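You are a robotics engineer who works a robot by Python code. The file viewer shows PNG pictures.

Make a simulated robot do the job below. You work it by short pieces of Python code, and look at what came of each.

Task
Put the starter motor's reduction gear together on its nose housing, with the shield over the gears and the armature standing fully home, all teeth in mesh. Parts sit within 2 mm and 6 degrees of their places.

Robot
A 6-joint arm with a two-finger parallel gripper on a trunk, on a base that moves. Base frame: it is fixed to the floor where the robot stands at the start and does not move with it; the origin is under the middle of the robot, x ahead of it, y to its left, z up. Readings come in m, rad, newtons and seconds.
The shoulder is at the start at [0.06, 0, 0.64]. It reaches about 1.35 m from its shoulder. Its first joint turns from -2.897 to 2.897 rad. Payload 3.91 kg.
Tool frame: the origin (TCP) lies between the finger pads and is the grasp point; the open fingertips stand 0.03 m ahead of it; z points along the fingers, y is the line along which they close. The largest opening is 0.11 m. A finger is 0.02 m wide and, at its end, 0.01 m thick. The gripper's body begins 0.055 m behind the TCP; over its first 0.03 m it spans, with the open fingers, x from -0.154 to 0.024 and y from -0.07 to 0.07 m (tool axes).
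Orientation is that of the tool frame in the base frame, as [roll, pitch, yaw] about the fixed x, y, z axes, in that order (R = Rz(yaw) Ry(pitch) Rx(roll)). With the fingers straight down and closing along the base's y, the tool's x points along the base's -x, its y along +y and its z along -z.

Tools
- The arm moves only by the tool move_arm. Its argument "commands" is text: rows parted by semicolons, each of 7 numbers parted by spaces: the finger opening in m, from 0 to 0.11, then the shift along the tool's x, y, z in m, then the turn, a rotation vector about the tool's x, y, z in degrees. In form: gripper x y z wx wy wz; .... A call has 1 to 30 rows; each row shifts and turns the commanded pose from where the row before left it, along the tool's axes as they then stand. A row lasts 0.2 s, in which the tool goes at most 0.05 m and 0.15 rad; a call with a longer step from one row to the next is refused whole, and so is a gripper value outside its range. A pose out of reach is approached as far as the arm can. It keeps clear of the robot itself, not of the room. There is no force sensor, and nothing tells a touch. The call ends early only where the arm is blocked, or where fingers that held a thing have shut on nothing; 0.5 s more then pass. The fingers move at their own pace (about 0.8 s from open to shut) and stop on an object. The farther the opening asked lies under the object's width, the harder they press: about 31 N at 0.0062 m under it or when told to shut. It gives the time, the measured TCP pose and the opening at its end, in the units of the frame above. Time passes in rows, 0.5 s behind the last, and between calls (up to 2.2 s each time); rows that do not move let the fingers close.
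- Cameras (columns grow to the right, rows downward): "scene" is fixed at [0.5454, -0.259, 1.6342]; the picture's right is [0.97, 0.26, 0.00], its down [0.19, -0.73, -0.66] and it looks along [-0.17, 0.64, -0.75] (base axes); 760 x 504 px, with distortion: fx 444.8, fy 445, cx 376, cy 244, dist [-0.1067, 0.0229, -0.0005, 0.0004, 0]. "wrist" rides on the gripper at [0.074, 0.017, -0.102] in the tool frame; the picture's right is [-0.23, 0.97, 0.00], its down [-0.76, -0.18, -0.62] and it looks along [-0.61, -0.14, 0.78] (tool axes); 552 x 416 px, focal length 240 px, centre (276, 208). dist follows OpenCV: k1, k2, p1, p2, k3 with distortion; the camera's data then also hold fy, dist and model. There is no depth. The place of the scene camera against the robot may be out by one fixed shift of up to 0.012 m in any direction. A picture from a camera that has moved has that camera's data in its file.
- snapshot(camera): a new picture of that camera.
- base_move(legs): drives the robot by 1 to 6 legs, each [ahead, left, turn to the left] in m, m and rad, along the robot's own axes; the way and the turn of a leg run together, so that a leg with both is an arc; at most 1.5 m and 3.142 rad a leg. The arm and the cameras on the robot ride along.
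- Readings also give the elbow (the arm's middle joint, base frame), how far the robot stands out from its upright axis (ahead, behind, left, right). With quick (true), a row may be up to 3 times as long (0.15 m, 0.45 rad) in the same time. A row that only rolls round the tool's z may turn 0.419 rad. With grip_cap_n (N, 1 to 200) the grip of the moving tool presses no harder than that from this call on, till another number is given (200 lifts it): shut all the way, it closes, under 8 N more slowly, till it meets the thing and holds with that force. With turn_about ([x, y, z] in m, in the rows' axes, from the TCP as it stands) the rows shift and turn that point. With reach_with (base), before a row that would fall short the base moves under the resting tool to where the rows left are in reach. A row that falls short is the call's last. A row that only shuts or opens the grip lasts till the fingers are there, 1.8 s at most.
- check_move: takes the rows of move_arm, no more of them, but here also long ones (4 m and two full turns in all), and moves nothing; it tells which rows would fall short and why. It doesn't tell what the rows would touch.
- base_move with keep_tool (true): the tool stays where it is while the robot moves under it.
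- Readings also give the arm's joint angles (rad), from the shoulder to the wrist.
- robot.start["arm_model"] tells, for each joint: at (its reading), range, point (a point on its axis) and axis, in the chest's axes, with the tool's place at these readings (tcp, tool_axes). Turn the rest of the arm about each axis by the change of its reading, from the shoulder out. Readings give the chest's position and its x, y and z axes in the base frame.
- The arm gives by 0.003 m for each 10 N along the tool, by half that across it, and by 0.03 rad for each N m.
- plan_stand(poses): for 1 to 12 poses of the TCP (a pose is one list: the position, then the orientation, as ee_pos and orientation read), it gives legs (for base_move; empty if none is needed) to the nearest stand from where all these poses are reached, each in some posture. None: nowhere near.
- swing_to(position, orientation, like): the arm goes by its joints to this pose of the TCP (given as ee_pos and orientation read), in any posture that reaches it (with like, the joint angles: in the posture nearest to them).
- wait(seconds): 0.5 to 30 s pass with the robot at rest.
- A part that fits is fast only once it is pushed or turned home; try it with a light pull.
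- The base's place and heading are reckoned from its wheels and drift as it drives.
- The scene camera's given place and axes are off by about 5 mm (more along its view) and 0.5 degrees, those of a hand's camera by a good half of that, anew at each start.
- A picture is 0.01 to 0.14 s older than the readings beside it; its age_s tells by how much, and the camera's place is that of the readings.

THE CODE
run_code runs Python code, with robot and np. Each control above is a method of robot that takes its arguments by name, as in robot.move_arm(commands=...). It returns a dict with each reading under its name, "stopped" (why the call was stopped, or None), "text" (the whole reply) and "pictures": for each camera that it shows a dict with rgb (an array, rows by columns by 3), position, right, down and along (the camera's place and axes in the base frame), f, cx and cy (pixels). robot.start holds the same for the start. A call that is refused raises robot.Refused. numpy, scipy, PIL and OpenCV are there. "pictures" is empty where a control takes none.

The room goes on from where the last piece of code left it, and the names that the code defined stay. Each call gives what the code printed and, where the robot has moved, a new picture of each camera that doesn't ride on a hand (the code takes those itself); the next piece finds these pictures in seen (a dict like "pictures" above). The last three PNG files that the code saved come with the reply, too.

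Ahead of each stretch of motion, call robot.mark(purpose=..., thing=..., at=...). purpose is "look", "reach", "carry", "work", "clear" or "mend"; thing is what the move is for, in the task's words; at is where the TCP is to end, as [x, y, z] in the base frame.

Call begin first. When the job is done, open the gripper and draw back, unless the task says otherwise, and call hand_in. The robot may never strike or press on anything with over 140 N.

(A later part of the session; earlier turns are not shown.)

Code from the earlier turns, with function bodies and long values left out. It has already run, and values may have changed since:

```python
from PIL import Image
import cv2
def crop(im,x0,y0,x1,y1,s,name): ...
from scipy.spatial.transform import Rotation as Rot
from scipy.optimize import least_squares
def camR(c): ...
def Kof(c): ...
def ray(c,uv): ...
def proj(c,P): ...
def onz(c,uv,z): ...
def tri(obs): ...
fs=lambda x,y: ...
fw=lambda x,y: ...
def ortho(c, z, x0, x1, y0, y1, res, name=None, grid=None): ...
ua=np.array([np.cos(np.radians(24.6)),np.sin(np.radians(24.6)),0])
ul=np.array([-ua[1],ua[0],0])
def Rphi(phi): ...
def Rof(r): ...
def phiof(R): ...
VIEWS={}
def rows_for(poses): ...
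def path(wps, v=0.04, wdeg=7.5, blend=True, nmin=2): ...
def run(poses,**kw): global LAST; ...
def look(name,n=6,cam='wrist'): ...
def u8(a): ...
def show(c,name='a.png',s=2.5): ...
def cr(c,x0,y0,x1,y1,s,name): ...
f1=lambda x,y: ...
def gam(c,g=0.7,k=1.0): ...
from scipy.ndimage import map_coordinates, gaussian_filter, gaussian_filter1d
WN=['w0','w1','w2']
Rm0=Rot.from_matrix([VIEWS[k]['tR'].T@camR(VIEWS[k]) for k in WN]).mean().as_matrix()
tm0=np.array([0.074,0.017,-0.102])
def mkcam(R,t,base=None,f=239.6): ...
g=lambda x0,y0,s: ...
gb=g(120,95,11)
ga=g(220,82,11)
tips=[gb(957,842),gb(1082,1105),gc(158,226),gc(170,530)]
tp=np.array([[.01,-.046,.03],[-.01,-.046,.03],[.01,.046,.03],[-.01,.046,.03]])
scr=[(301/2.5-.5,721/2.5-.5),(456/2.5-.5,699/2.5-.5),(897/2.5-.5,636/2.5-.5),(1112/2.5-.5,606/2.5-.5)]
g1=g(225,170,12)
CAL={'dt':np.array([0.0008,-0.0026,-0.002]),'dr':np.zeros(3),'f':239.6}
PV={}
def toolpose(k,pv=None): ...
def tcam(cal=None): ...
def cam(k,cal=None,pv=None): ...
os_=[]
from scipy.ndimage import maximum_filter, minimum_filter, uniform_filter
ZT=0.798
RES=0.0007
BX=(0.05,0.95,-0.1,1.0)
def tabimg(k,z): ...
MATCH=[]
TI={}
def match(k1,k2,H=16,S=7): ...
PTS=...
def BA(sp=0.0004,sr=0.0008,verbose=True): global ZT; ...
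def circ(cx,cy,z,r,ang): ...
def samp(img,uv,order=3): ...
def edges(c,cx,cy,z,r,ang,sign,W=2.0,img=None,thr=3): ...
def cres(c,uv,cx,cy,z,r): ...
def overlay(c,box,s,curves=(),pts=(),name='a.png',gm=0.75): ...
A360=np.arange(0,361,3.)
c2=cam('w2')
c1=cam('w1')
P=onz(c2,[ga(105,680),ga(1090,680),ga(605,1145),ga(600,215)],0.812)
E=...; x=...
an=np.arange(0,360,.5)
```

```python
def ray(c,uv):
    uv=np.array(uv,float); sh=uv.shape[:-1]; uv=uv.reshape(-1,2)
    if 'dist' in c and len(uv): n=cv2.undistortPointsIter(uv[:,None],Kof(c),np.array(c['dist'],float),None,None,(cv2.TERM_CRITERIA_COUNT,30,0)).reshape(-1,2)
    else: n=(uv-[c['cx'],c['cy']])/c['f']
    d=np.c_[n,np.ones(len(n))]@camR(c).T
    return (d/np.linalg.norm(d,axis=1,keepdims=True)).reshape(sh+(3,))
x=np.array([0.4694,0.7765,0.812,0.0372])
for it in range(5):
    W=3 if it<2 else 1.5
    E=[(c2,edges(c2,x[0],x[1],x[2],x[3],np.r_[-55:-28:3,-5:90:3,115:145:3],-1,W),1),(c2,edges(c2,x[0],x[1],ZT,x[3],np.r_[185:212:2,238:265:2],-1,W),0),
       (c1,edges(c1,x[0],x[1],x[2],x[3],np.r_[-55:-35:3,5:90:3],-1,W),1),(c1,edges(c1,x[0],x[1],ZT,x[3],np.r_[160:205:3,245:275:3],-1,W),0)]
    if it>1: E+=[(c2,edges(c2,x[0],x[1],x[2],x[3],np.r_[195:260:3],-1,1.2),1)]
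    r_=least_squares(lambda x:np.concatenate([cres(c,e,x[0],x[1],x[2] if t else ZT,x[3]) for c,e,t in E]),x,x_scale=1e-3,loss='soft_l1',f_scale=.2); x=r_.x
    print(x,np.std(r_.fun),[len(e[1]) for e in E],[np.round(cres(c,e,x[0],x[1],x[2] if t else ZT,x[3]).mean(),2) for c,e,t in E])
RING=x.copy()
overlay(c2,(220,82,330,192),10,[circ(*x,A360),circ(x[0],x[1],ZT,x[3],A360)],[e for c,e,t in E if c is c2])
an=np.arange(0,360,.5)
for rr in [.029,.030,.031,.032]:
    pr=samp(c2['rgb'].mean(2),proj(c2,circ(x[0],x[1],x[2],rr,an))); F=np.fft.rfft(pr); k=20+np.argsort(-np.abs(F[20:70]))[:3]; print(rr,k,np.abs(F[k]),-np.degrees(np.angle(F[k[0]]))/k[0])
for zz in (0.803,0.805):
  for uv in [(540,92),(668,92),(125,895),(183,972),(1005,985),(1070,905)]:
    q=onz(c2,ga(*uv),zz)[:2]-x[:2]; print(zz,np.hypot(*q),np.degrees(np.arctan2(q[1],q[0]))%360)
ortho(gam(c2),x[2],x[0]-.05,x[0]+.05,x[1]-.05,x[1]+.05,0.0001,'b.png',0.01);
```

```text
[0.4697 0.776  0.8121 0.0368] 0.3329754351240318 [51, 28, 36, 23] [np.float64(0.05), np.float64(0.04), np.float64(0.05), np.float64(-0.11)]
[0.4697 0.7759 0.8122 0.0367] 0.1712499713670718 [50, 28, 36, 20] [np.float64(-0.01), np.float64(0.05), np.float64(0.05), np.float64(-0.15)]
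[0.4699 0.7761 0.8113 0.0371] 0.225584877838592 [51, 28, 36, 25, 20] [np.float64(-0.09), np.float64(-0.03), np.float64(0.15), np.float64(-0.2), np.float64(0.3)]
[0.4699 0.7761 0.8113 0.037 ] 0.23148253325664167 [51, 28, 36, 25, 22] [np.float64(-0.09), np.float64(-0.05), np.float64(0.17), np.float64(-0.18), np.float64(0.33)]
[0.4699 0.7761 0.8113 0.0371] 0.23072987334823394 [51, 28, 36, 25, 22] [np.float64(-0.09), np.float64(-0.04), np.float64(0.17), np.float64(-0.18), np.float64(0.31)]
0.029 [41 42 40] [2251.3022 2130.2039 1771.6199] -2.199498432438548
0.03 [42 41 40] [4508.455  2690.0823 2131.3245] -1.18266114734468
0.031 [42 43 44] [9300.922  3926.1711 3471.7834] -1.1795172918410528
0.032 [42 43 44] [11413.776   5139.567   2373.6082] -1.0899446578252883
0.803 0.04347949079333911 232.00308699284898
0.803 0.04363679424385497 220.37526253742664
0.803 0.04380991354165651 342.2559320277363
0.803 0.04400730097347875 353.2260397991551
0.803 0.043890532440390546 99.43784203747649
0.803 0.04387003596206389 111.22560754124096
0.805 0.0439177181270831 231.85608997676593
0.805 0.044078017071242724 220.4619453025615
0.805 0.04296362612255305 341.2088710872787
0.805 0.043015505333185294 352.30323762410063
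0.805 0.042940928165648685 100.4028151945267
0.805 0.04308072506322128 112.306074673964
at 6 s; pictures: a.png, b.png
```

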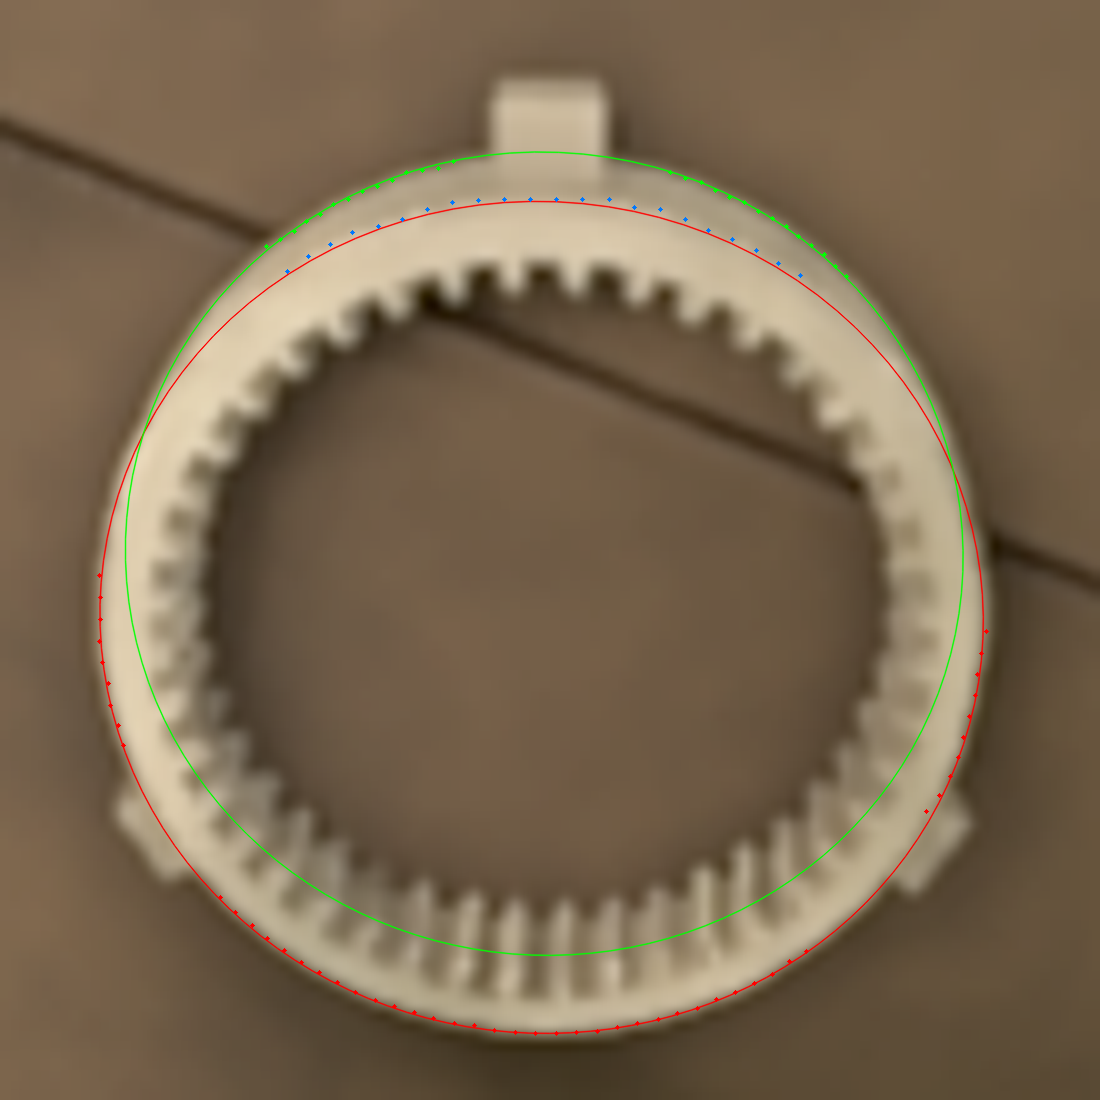

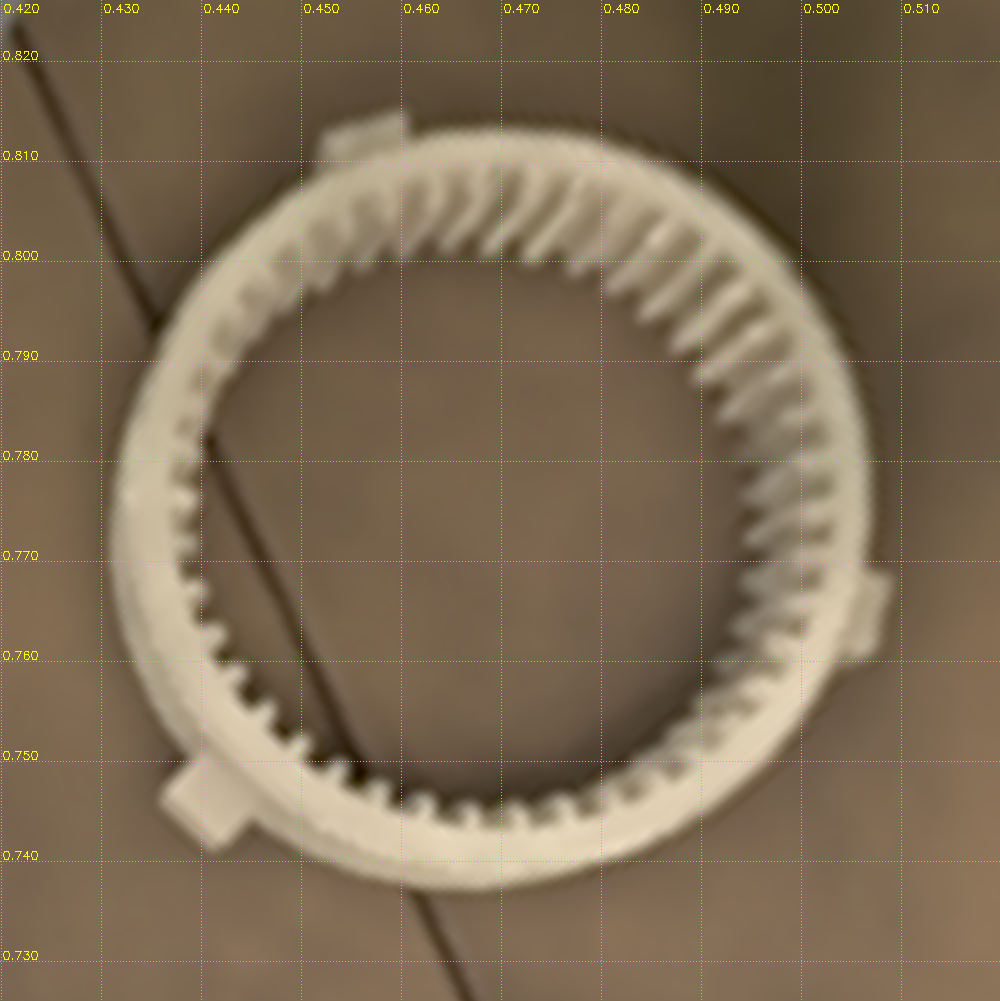

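```python
c0=cam('w0')
print(tri([(c1,f1(541,783)),(c0,fw(455,942))]))
h=np.array([0.3325,0.6555,0.885,0.879,0.0378,0.0445,0.0275])
for it in range(5):
    W=3 if it<2 else 1.5
    na=np.r_[36:134:3,156:254:3,276:374:3]
    E=[(c1,edges(c1,h[0],h[1],h[2],h[4],na,1,W),2,4),(c1,edges(c1,h[0],h[1],h[2],h[5],np.r_[36:134:3,230:254:3,276:374:3],-1,W),2,5),(c1,edges(c1,h[0],h[1],h[3],h[6],np.r_[40:370:4],1,W),3,6),
       (c0,edges(c0,h[0],h[1],h[3],h[6],np.r_[60:340:6],1,1.5),3,6),(c0,edges(c0,h[0],h[1],h[2],h[5],np.r_[60:105:3,280:320:3],-1,1.5),2,5)]
    r_=least_squares(lambda h:np.concatenate([cres(c,e,h[0],h[1],h[i],h[j])*(1 if c is c1 else .4) for c,e,i,j in E]),h,x_scale=1e-3,loss='soft_l1',f_scale=.2); h=r_.x
    print(h,np.std(r_.fun),[len(e[1]) for e in E])
HS=h.copy()
overlay(c1,(195,20,335,160),8,[circ(h[0],h[1],h[i],h[j],A360) for c,e,i,j in E[:3]]+[circ(h[0],h[1],h[3],h[4],A360),circ(h[0],h[1],h[3],.0045,A360)],[e[1] for e in E[:3]])
def pol(P,o): q=np.array(P)[...,:2]-np.array(o)[:2]; return np.round(np.hypot(q[...,0],q[...,1])*1e3,2),np.round(np.degrees(np.arctan2(q[...,1],q[...,0]))%360,2)
for uv in [(532,1150),(531,1201),(614,1146),(618,1196),(836,532),(884,494),(884,625),(931,599),(214,569),(156,545),(180,666),(122,648)]:
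    print(pol(onz(c1,f1(*uv),h[2]),h))
for a,b in [((342,722),(395,987)),((712,698),(497,931))]:
    P,_=tri([(c1,f1(*a)),(c0,fw(*b))]); print(P,pol(P,h))
print(pol(onz(c1,f1(553,1018),0.895),h))
```

```text
(array([0.3316, 0.6549, 0.8807]), [array([0.02, 0.01]), array([-0.01,  0.  ])])
[0.3315 0.6554 0.8895 0.8817 0.0376 0.0433 0.0275] 0.2035511292719413 [99, 74, 83, 45, 29]
[0.3315 0.6554 0.8895 0.8817 0.0376 0.0433 0.0275] 0.19069903123652693 [99, 74, 83, 43, 28]
[0.3315 0.6554 0.8895 0.8817 0.0376 0.0434 0.0275] 0.1884106107634151 [99, 74, 83, 43, 28]
[0.3315 0.6554 0.8895 0.8817 0.0376 0.0433 0.0275] 0.19044859319905166 [99, 74, 83, 43, 28]
[0.3315 0.6554 0.8895 0.8817 0.0376 0.0434 0.0275] 0.18787961747018092 [99, 74, 83, 43, 28]
(np.float64(37.34), np.float64(18.18))
(np.float64(43.65), np.float64(18.24))
(np.float64(37.43), np.float64(32.73))
(np.float64(43.56), np.float64(31.71))
(np.float64(37.97), np.float64(152.34))
(np.float64(43.27), np.float64(151.76))
(np.float64(37.94), np.float64(138.08))
(np.float64(42.86), np.float64(138.19))
(np.float64(37.54), np.float64(256.82))
(np.float64(43.02), np.float64(258.64))
(np.float64(37.66), np.float64(271.47))
(np.float64(43.34), np.float64(272.01))
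[0.3292 0.635  0.8977] (np.float64(20.55), np.float64(263.63))
[0.314  0.6664 0.8975] (np.float64(20.65), np.float64(147.87))
(np.float64(19.94), np.float64(24.21))
at 6 s; pictures: a.png
```

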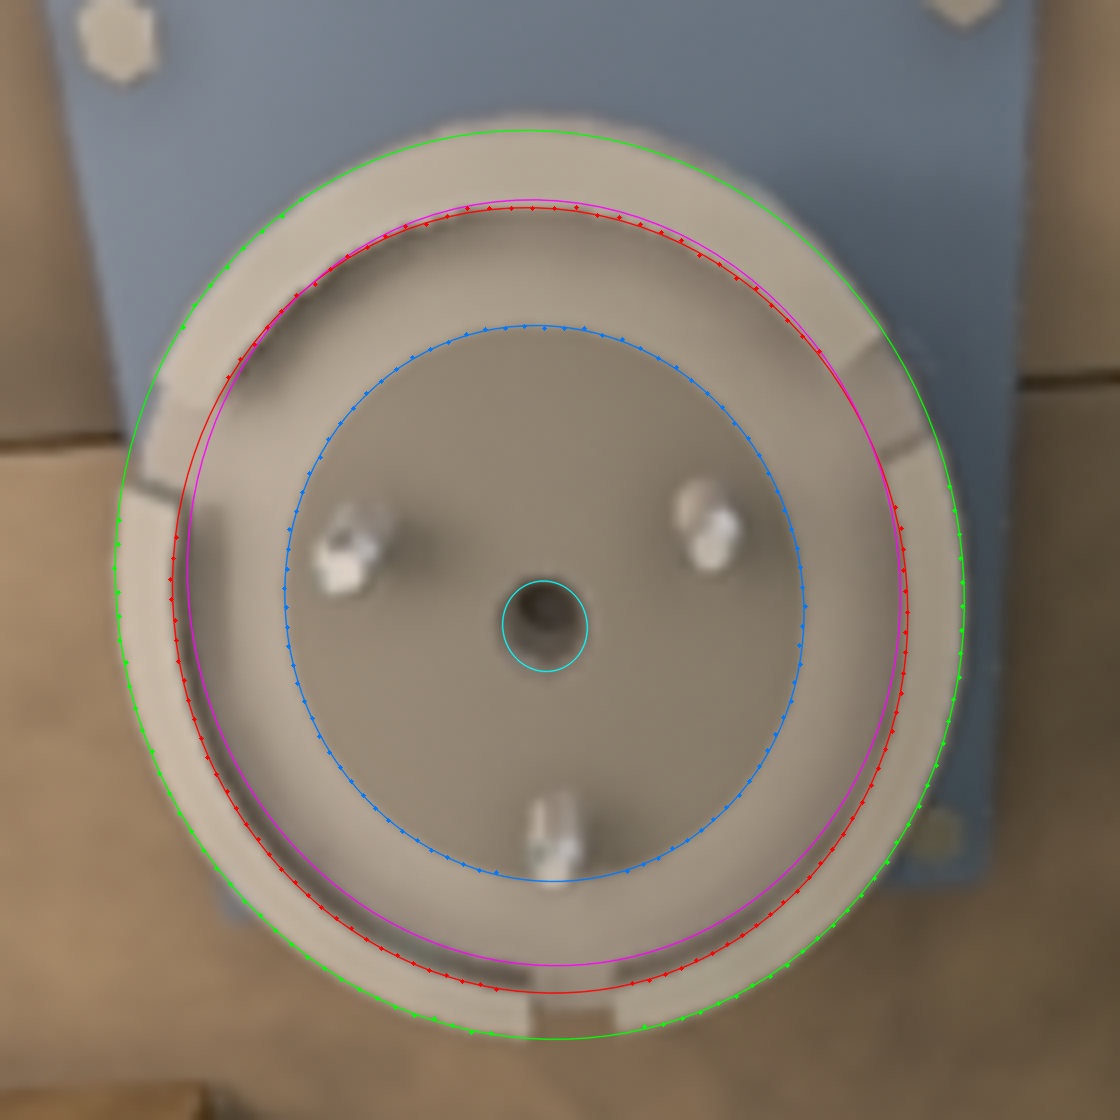

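```python
def where(k):
    pt,Rt=toolpose(k); v=VIEWS[k]
    print(k,'TCP',pt,'-cmd mm',np.round((pt-v['cp'])*1e3,2),'phi %.2f'%phiof(Rt),'tilt deg',np.round(Rot.from_matrix(Rt@Rphi(phiof(Rt)).T).as_rotvec(degrees=True),2),'tip',pt+Rt[:,2]*0.03)
    return pt,Rt
r=run(path([(0.4692,0.7756,0.86,60,0.088),(0.4692,0.7756,0.8342,60,0.088)],v=0.025))
c=look('w3'); where('w3'); 
overlay(cam('w3'),(170,80,380,250),6,[circ(*RING,A360),circ(RING[0],RING[1],ZT,RING[3],A360)]);
```

```text
t 7.5 stopped None pos [0.4688, 0.7747, 0.8422] err mm [-0.4 -0.9  8. ] phi 60.19 rot err deg [-0.39 -1.14  0.19] w 0.0887
w3 TCP [0.4687 0.7767 0.8426] -cmd mm [-0.46  1.13  8.4 ] phi 60.12 tilt deg [-0.31 -1.09 -0.  ] tip [0.4693 0.7766 0.8126]
at 7 s; pictures: scene, a.png
```

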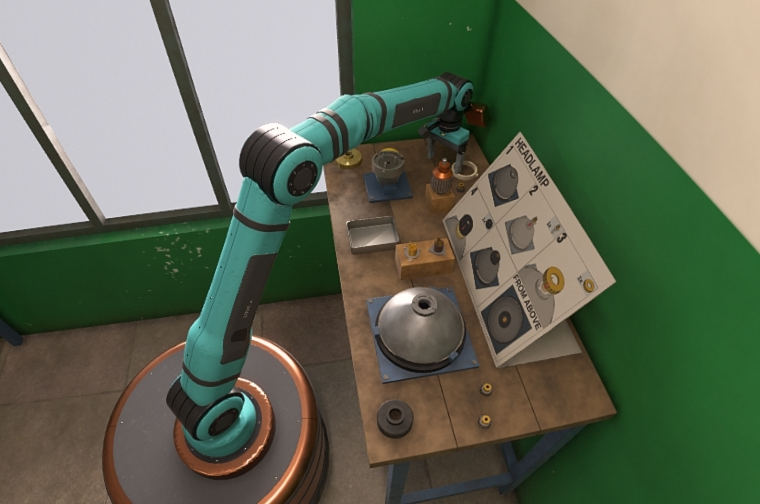

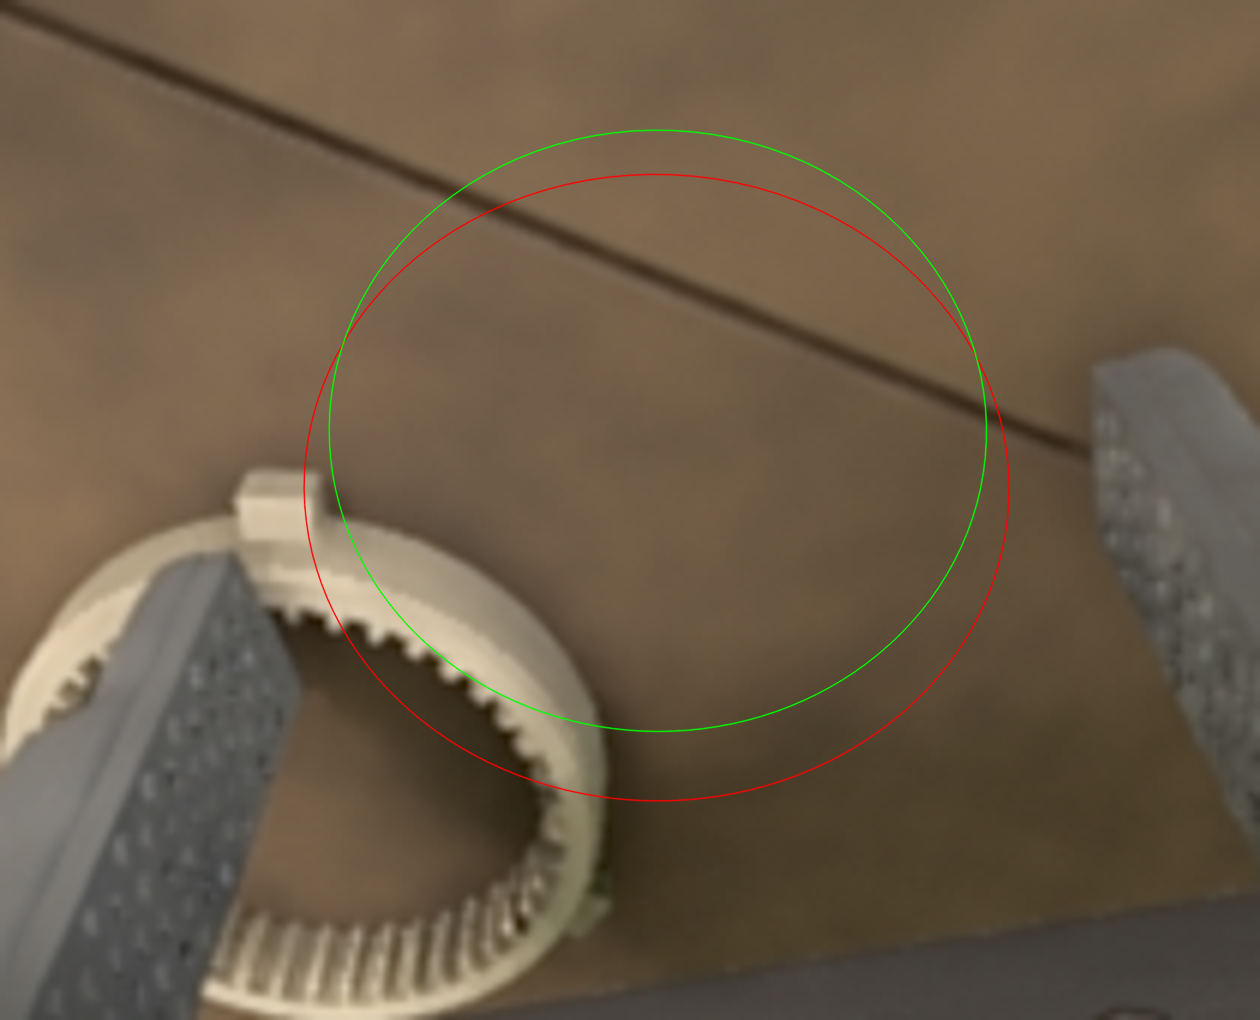

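```python
c3=cam('w3'); show(gam(c3),'a.png')
look('s3',cam='scene'); cr(VIEWS['s3'],400,100,520,215,9,'b.png')
g3=g(170,80,6)
P=np.r_[onz(c3,[g3(3,760),g3(590,830),g3(360,1017),g3(520,975)],RING[2]),onz(c3,[g3(150,535),g3(450,550)],ZT)]
r_=least_squares(lambda x:np.hypot(P[:,0]-x[0],P[:,1]-x[1])-.037,[.53,.78]); print(r_.x,r_.fun)
x=np.r_[r_.x,RING[2:]]
print('a,l',x[:2]@ua[:2],x[:2]@ul[:2])
overlay(c3,(140,130,300,280),7,[circ(*x,A360),circ(x[0],x[1],ZT,x[3],A360)],name='c.png');
print(pol(onz(c3,[g3(237,500),g3(313,500)],.8035),x))
print(proj(c3,[0.5333,0.6936,0.8191])*2.5)
```

```text
[0.5304 0.7768] [-0.0006 -0.0009 -0.0007  0.0004 -0.0003 -0.0001]
a,l 0.805635899493105 0.48550700432584776
(array([41.27, 41.67]), array([230.96, 219.18]))
[250.7249 368.401 ]
at 7 s; pictures: a.png, b.png, c.png
```

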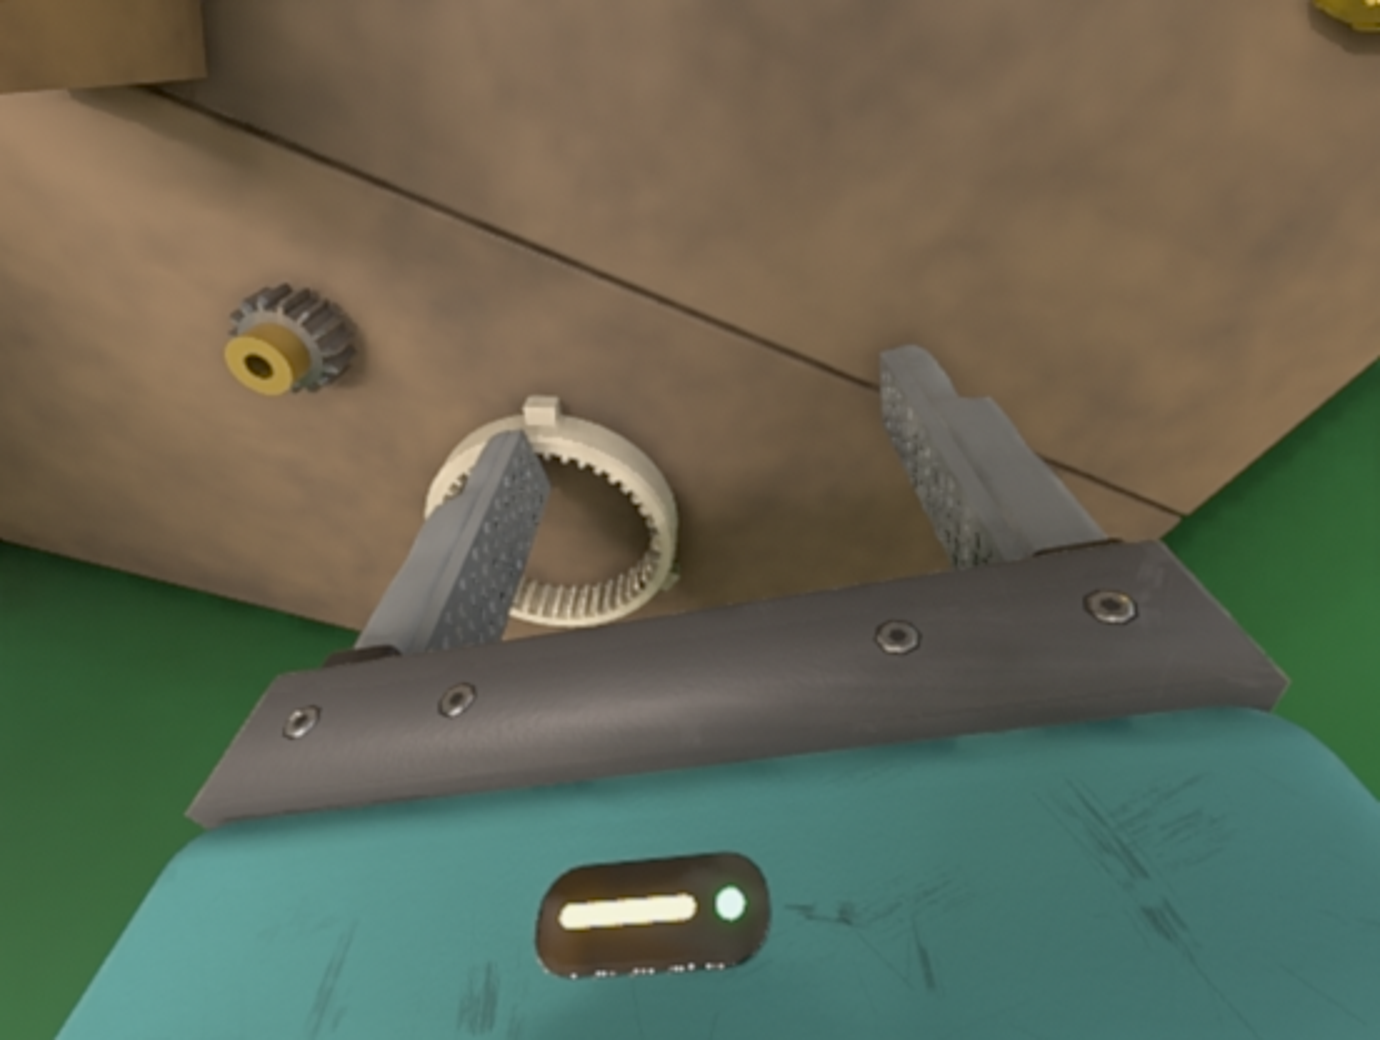

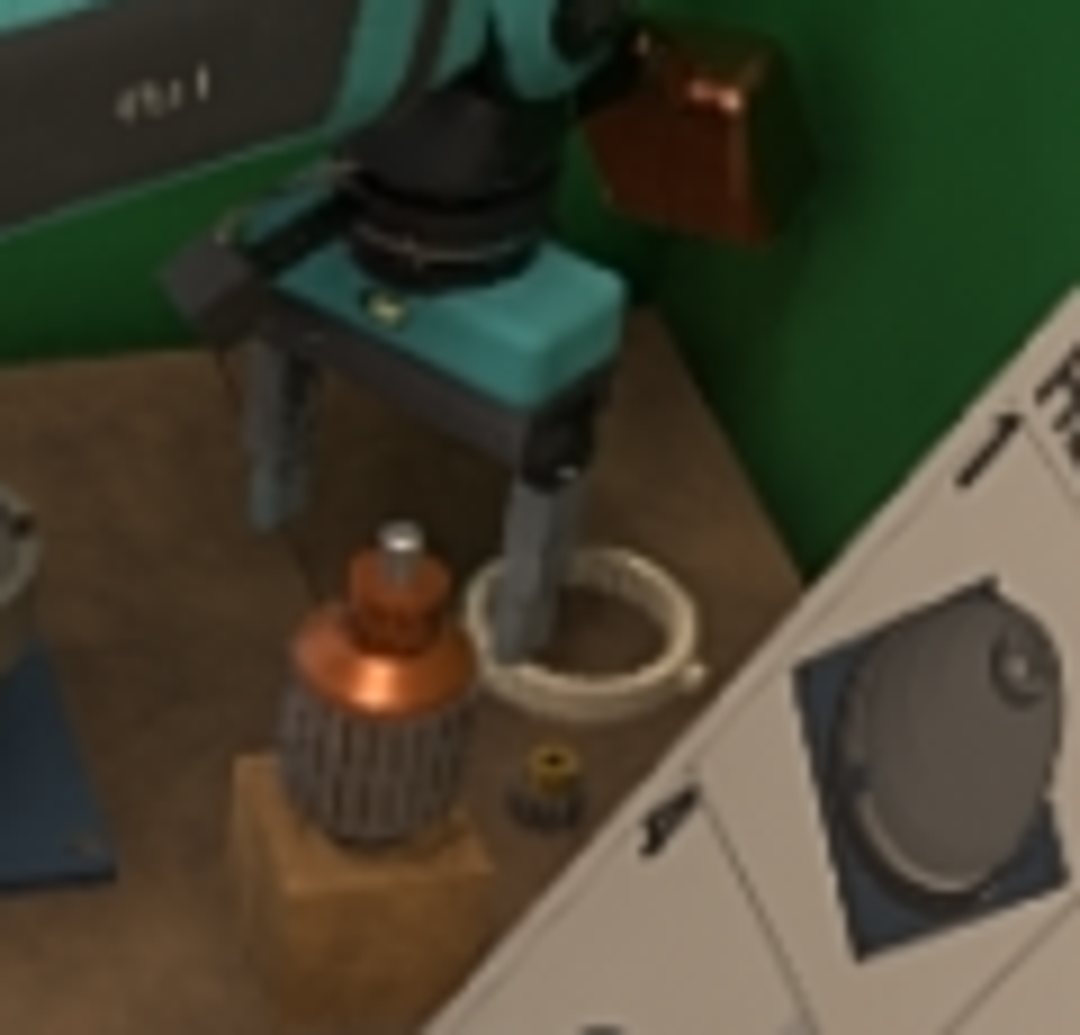

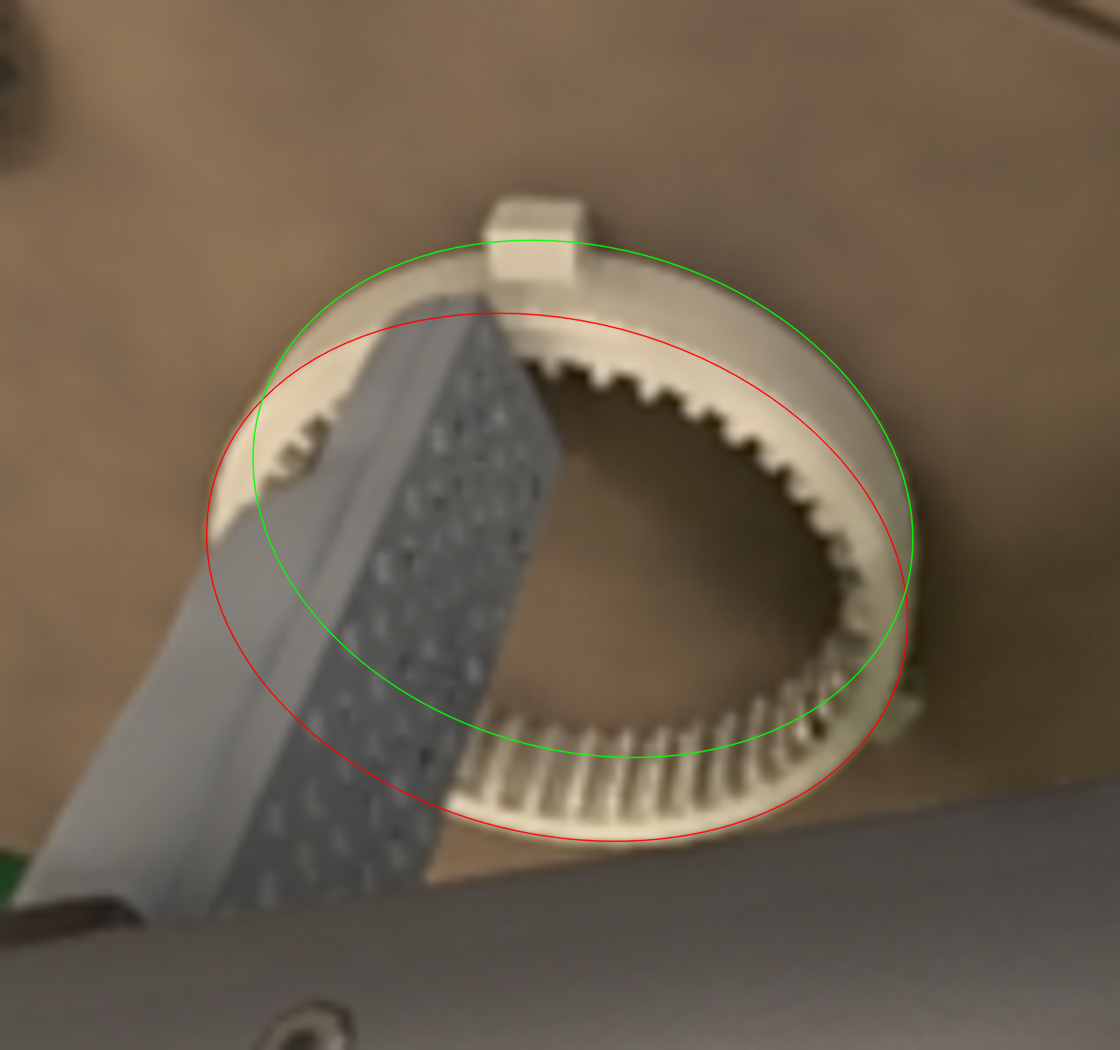

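```python
robot.mark(purpose='mend',thing='ring gear',at=[0.530,0.777,0.836])
ps=path([(0.4692,0.7756,0.860,60,0.088),(0.495,0.776,0.872,84,0.092),(0.5298,0.7763,0.862,105,0.092)],v=0.025)
print(len(ps),robot.check_move(commands=rows_for(ps))['text'])
r=run(ps)
c=look('w4'); where('w4'); look('s4',cam='scene'); show(gam(c))
```

```text
9 every row is in reach
t 9.8 stopped None pos [0.5315, 0.7766, 0.8641] err mm [1.7 0.3 2.1] phi 105.06 rot err deg [-0.32  0.07  0.06] w 0.0919
w4 TCP [0.5293 0.7767 0.8635] -cmd mm [-0.47  0.42  1.54] phi 105.01 tilt deg [-0.2   0.02 -0.  ] tip [0.5293 0.7766 0.8335]
at 10 s; pictures: scene, a.png
```

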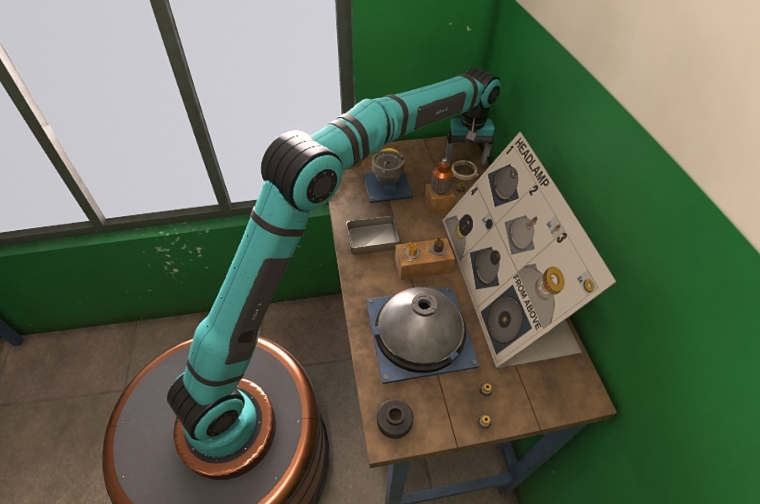

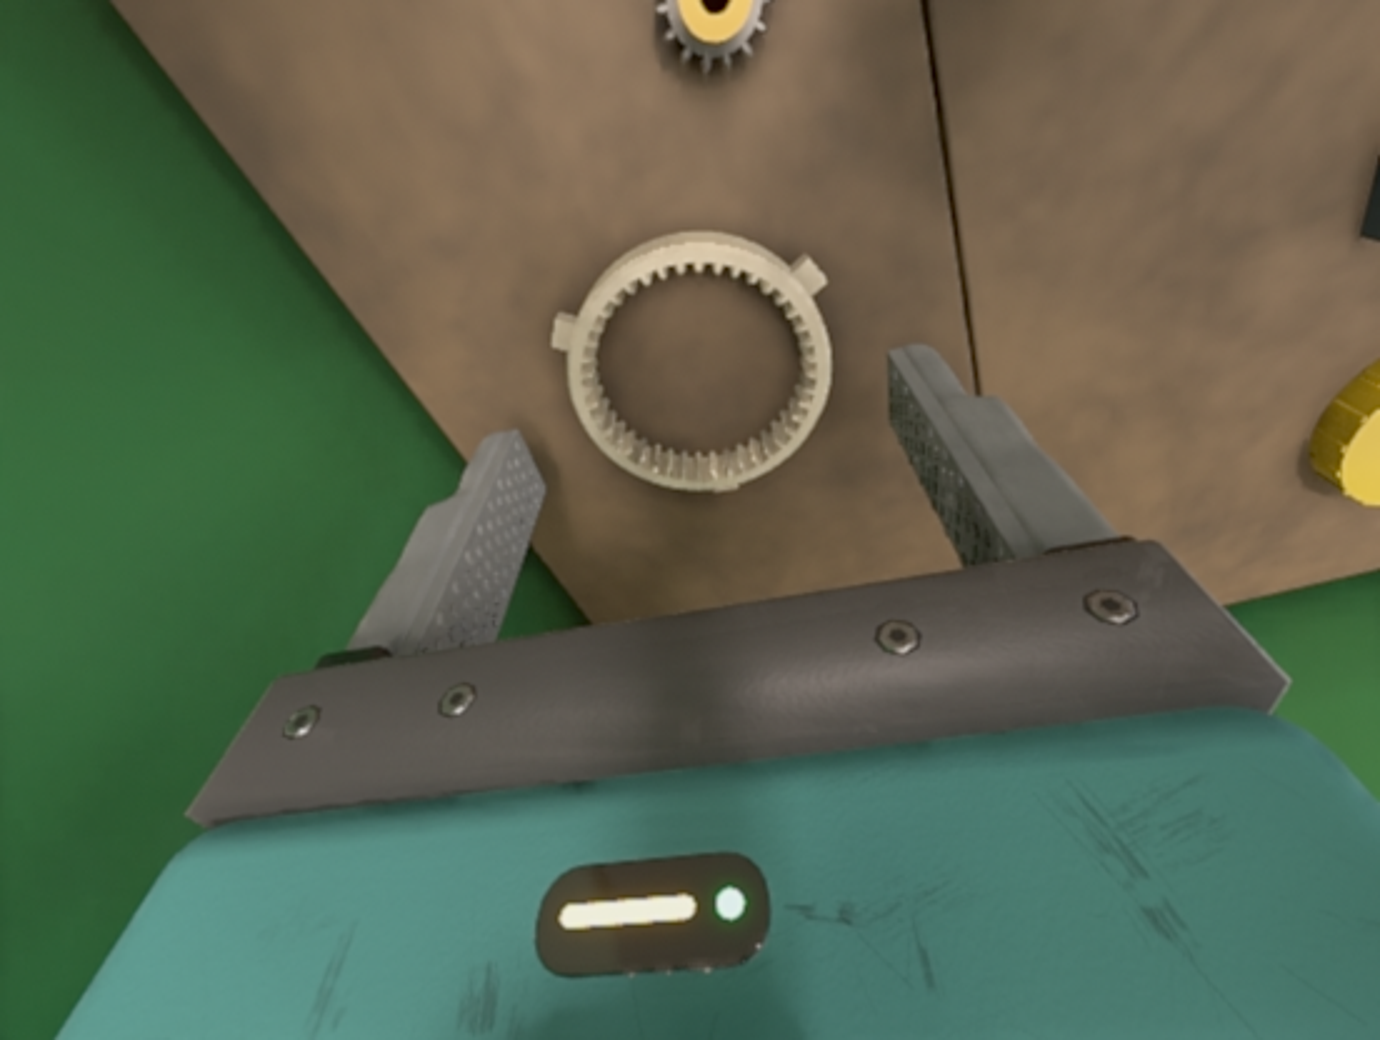

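```python
def addview(k,against=None):
    print(k,{q:match(q,k) for q in (against or WN)}); WN.append(k)
addview('w3',['w1','w2']); addview('w4',['w0','w1','w2','w3'])
BA()
for k in WN: where(k)
def fitring(c,x,zb=None,free=False,lugs=(106,226,346)):
    x=np.array(x,float); zb=ZT if zb is None else zb
    ca=np.degrees(np.arctan2(c['position'][1]-x[1],c['position'][0]-x[0]))
    keep=lambda a:np.array([q for q in a if min(abs((q-l+180)%360-180) for l in lugs)>12])
    for it in range(4):
        W=3 if it<2 else 1.5
        E=[(edges(c,x[0],x[1],x[2],x[3],keep(ca+np.r_[95:266:2]),-1,W),1),(edges(c,x[0],x[1],zb,x[3],keep(ca+np.r_[-50:51:2]),-1,W),0)]
        n=4 if free else 2
        f=lambda y:(lambda x:np.concatenate([cres(c,e,x[0],x[1],x[2] if t else zb,x[3]) for e,t in E]))(np.r_[y,x[n:]])
        r_=least_squares(f,x[:n],x_scale=1e-3,loss='soft_l1',f_scale=.2); x[:n]=r_.x
    return x,np.std(r_.fun)
c4=cam('w4')
print(fitring(cam('w2'),RING,free=True))
R2,e=fitring(c4,[0.5304,0.7768,ZT+.014,.037],free=True); print(R2,e)
overlay(c4,(210,80,345,210),9,[circ(*R2,A360),circ(R2[0],R2[1],ZT,R2[3],A360)]);
cr(gam(c4),250,0,320,45,16,'b.png'); cr(gam(c3),80,105,155,170,16,'c.png')
```

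```text
w3 {'w1': 42, 'w2': 60}
w4 {'w0': 38, 'w1': 46, 'w2': 60, 'w3': 43}
w0 w1 60 rms mm 0.19844059053850724
w1 w2 60 rms mm 0.15087467363090143
w0 w2 36 rms mm 0.1641338747775854
w1 w3 42 rms mm 0.165397551242677
w2 w3 60 rms mm 0.10972430498529187
w0 w4 38 rms mm 0.11523328110569954
w1 w4 46 rms mm 0.10608627570520589
w2 w4 60 rms mm 0.14843169816296228
w3 w4 43 rms mm 0.12992616702055393
bf [0.2623 0.6797 0.8077] [-0.15 -0.08  0.08 -0.01]
bn [0.3056 0.587  0.8071] [-0.28 -0.08  0.11 -0.05]
pC [0.5316 0.6933 0.8198] [-0.07  0.06  0.19 -0.05]
tips [-0.2729 -0.4247 -0.0178  0.4757 -0.7781 -0.257  -0.9342  1.5438] screws [-0.0939 -1.1824  0.0481 -0.1754]
dt mm [ 0.8461 -1.7599 -2.3637] [0.4213 0.2422 0.7549] dr deg [ 0.339   0.0854 -0.0588] [0.0381 0.0426 0.0861] f 239.6208547856177 ZT 0.798031665298903 0.0008630512496646532
w0 [0.1899 0.0275 0.0875] [-0.0196 -0.0364 -0.0154]
w1 [-0.8518  0.0712 -0.7237] [0.0274 0.0951 0.0076]
w2 [-0.9474  0.1028 -0.2857] [-0.0148  0.0117 -0.0048]
w3 [ 0.303  -0.7376  0.1517] [-0.0848 -0.0204  0.0637]
w4 [1.3159 0.2968 0.8299] [ 0.06    0.0414 -0.0307]
w0 TCP [0.0576 0.6188 1.1429] -cmd mm [ 0.82  0.57 -0.62] phi 0.02 tilt deg [-0.08  0.06  0.  ] tip [0.0576 0.6187 1.1129]
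w1 TCP [0.346  0.6768 0.9949] -cmd mm [ 1.03  1.84 -0.07] phi 34.87 tilt deg [-0.07  0.01  0.  ] tip [0.346  0.6768 0.9649]
w2 TCP [0.4575 0.7715 0.8966] -cmd mm [-0.5   0.51  1.64] phi 60.12 tilt deg [-0.12 -0.35 -0.  ] tip [0.4577 0.7715 0.8666]
w3 TCP [0.469  0.776  0.8427] -cmd mm [-0.16  0.4   8.55] phi 60.18 tilt deg [-0.4  -1.11 -0.  ] tip [0.4696 0.7758 0.8128]
w4 TCP [0.5306 0.777  0.8644] -cmd mm [0.85 0.72 2.37] phi 104.98 tilt deg [-0.14  0.06 -0.  ] tip [0.5306 0.7769 0.8344]
(array([0.4684, 0.7757, 0.8114, 0.0371]), np.float64(0.11078225158875511))
[0.5309 0.7764 0.8108 0.0372] 0.09765796514918372
at 10 s; pictures: a.png, b.png, c.png
```

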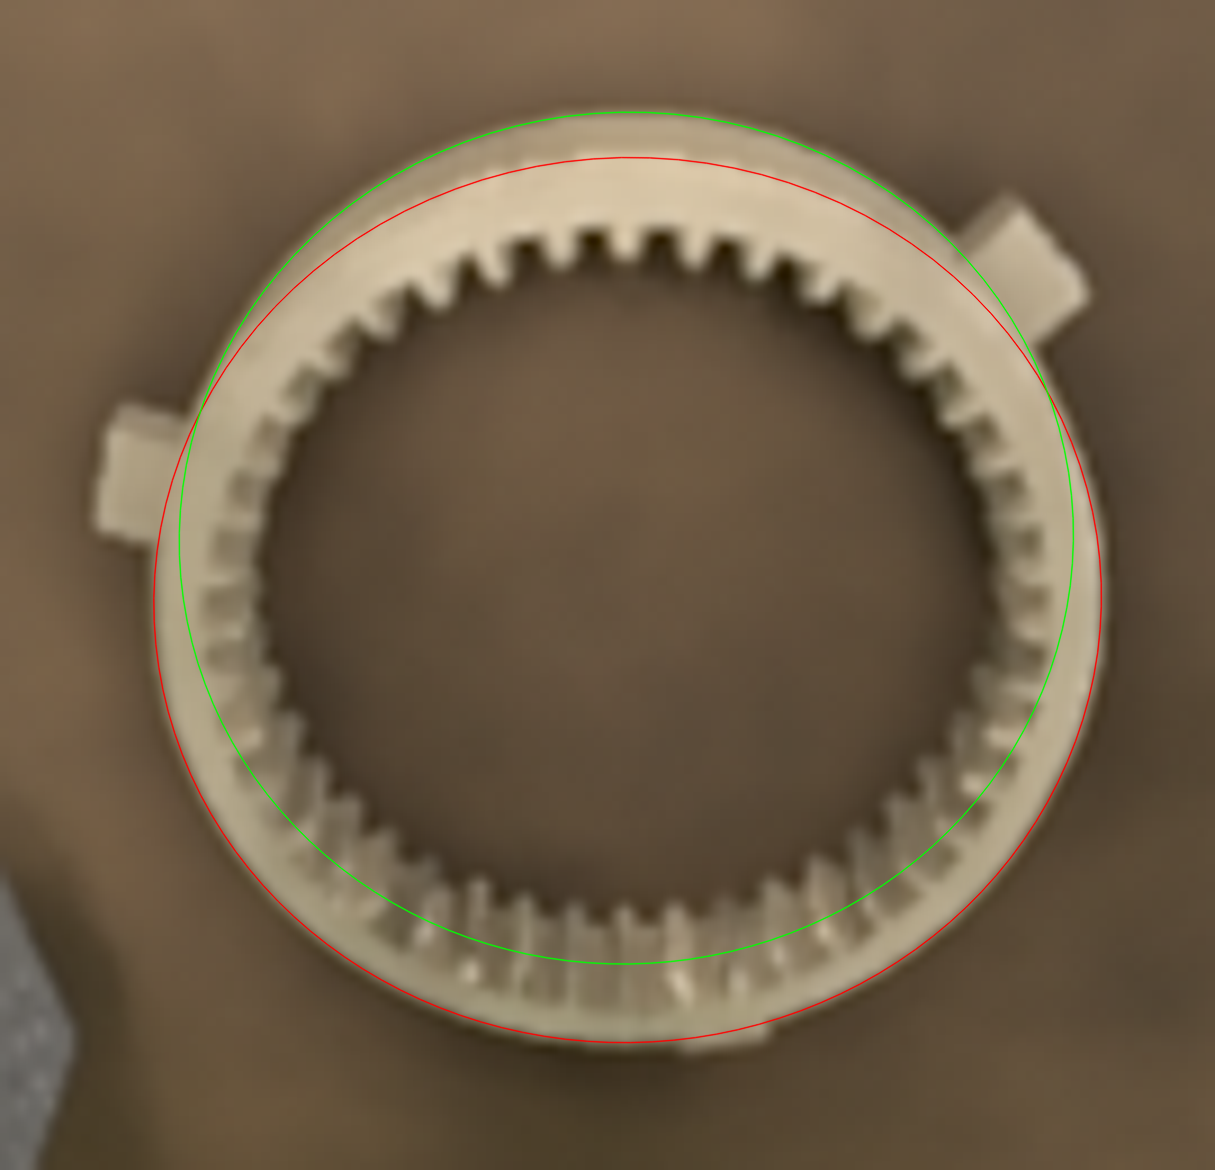

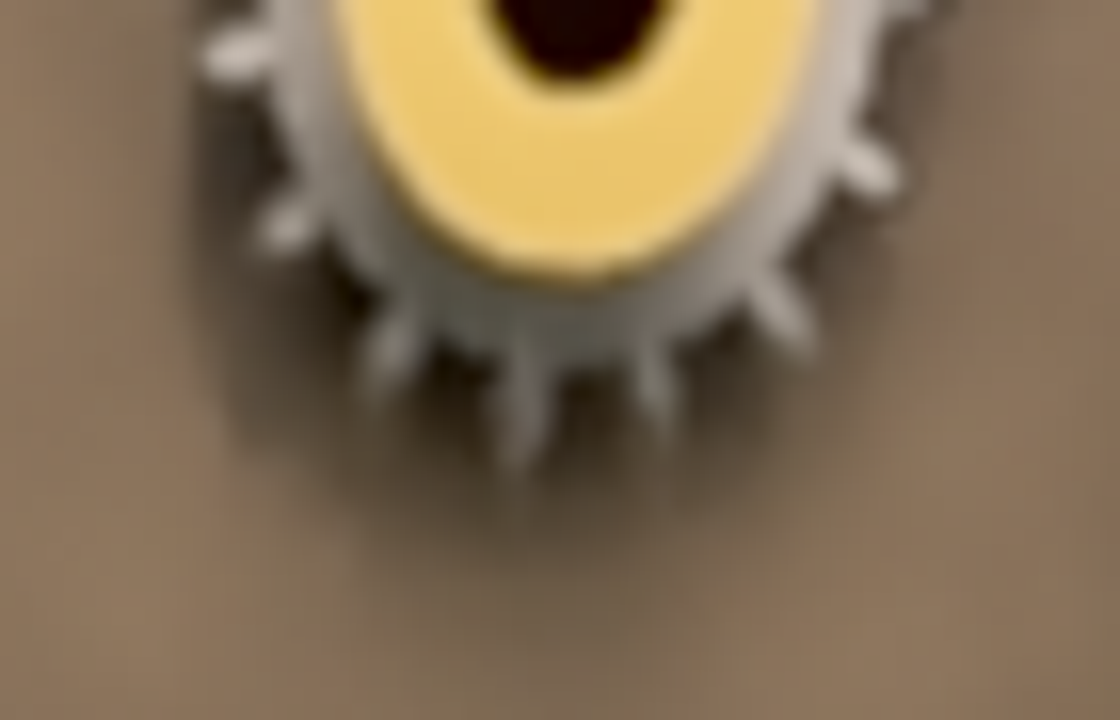

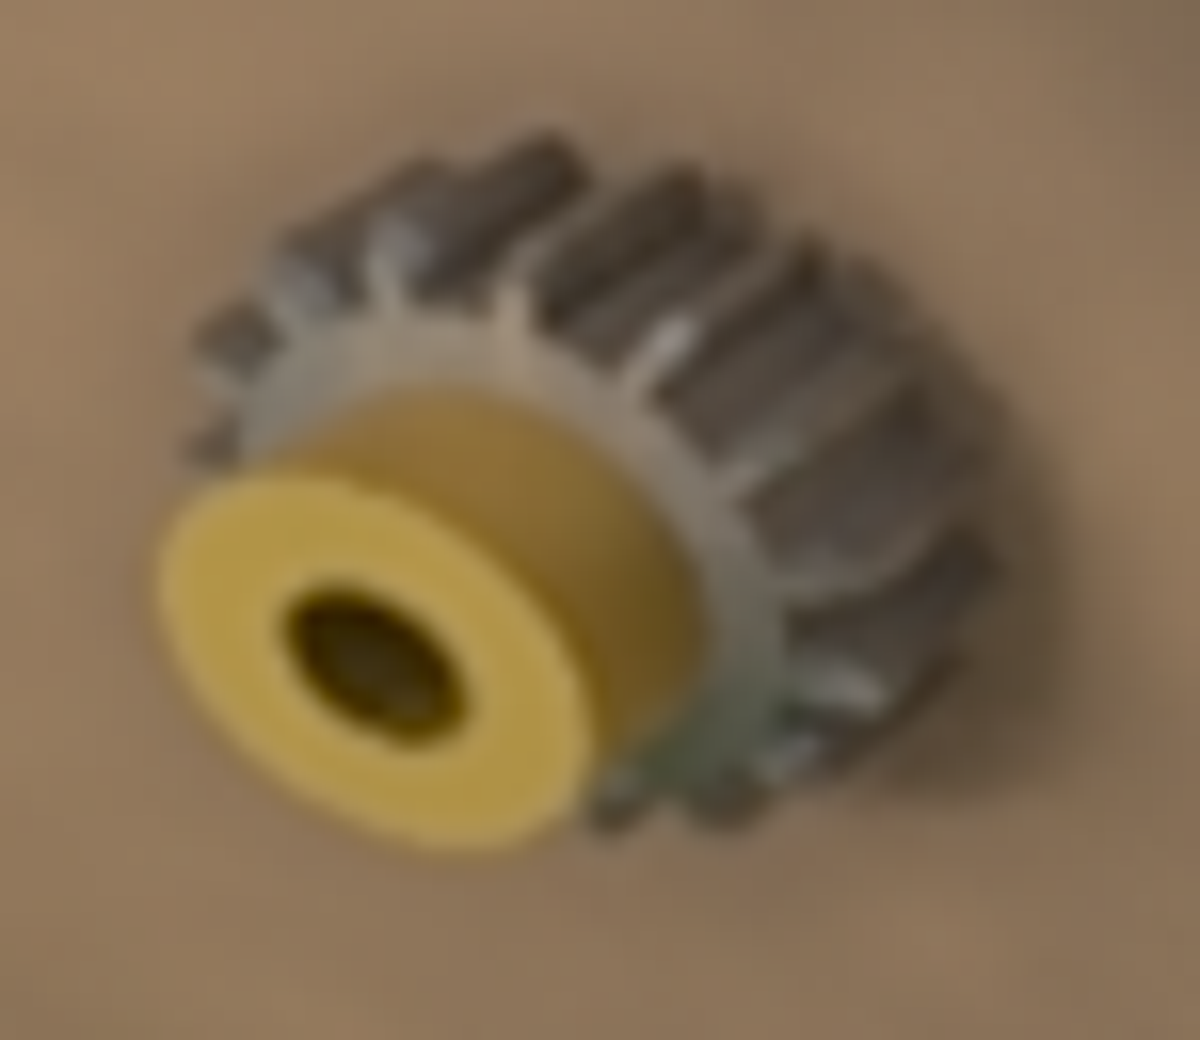

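```python
robot.mark(purpose='reach',thing='ring gear',at=[0.5305,0.776,0.838])
ps=path([(0.5302,0.7757,0.8358,105,0.086)],v=0.015)
ps.append((ps[-1][0],ps[-1][1],0.066))
r=run(ps,grip_cap_n=20)
c=look('w5'); where('w5'); look('s5',cam='scene')
overlay(cam('w5'),(180,70,380,240),6,[circ(*R2,A360),circ(R2[0],R2[1],ZT,R2[3],A360)]);
```

```text
t 11.6 stopped None pos [0.5299, 0.7752, 0.8373] err mm [-0.3 -0.5  1.5] phi 104.94 rot err deg [-0.15  0.11 -0.06] w 0.0734
w5 TCP [0.531  0.776  0.8381] -cmd mm [0.83 0.28 2.3 ] phi 104.91 tilt deg [-0.   -0.02  0.  ] tip [0.531  0.776  0.8081]
at 12 s; pictures: scene, a.png
```

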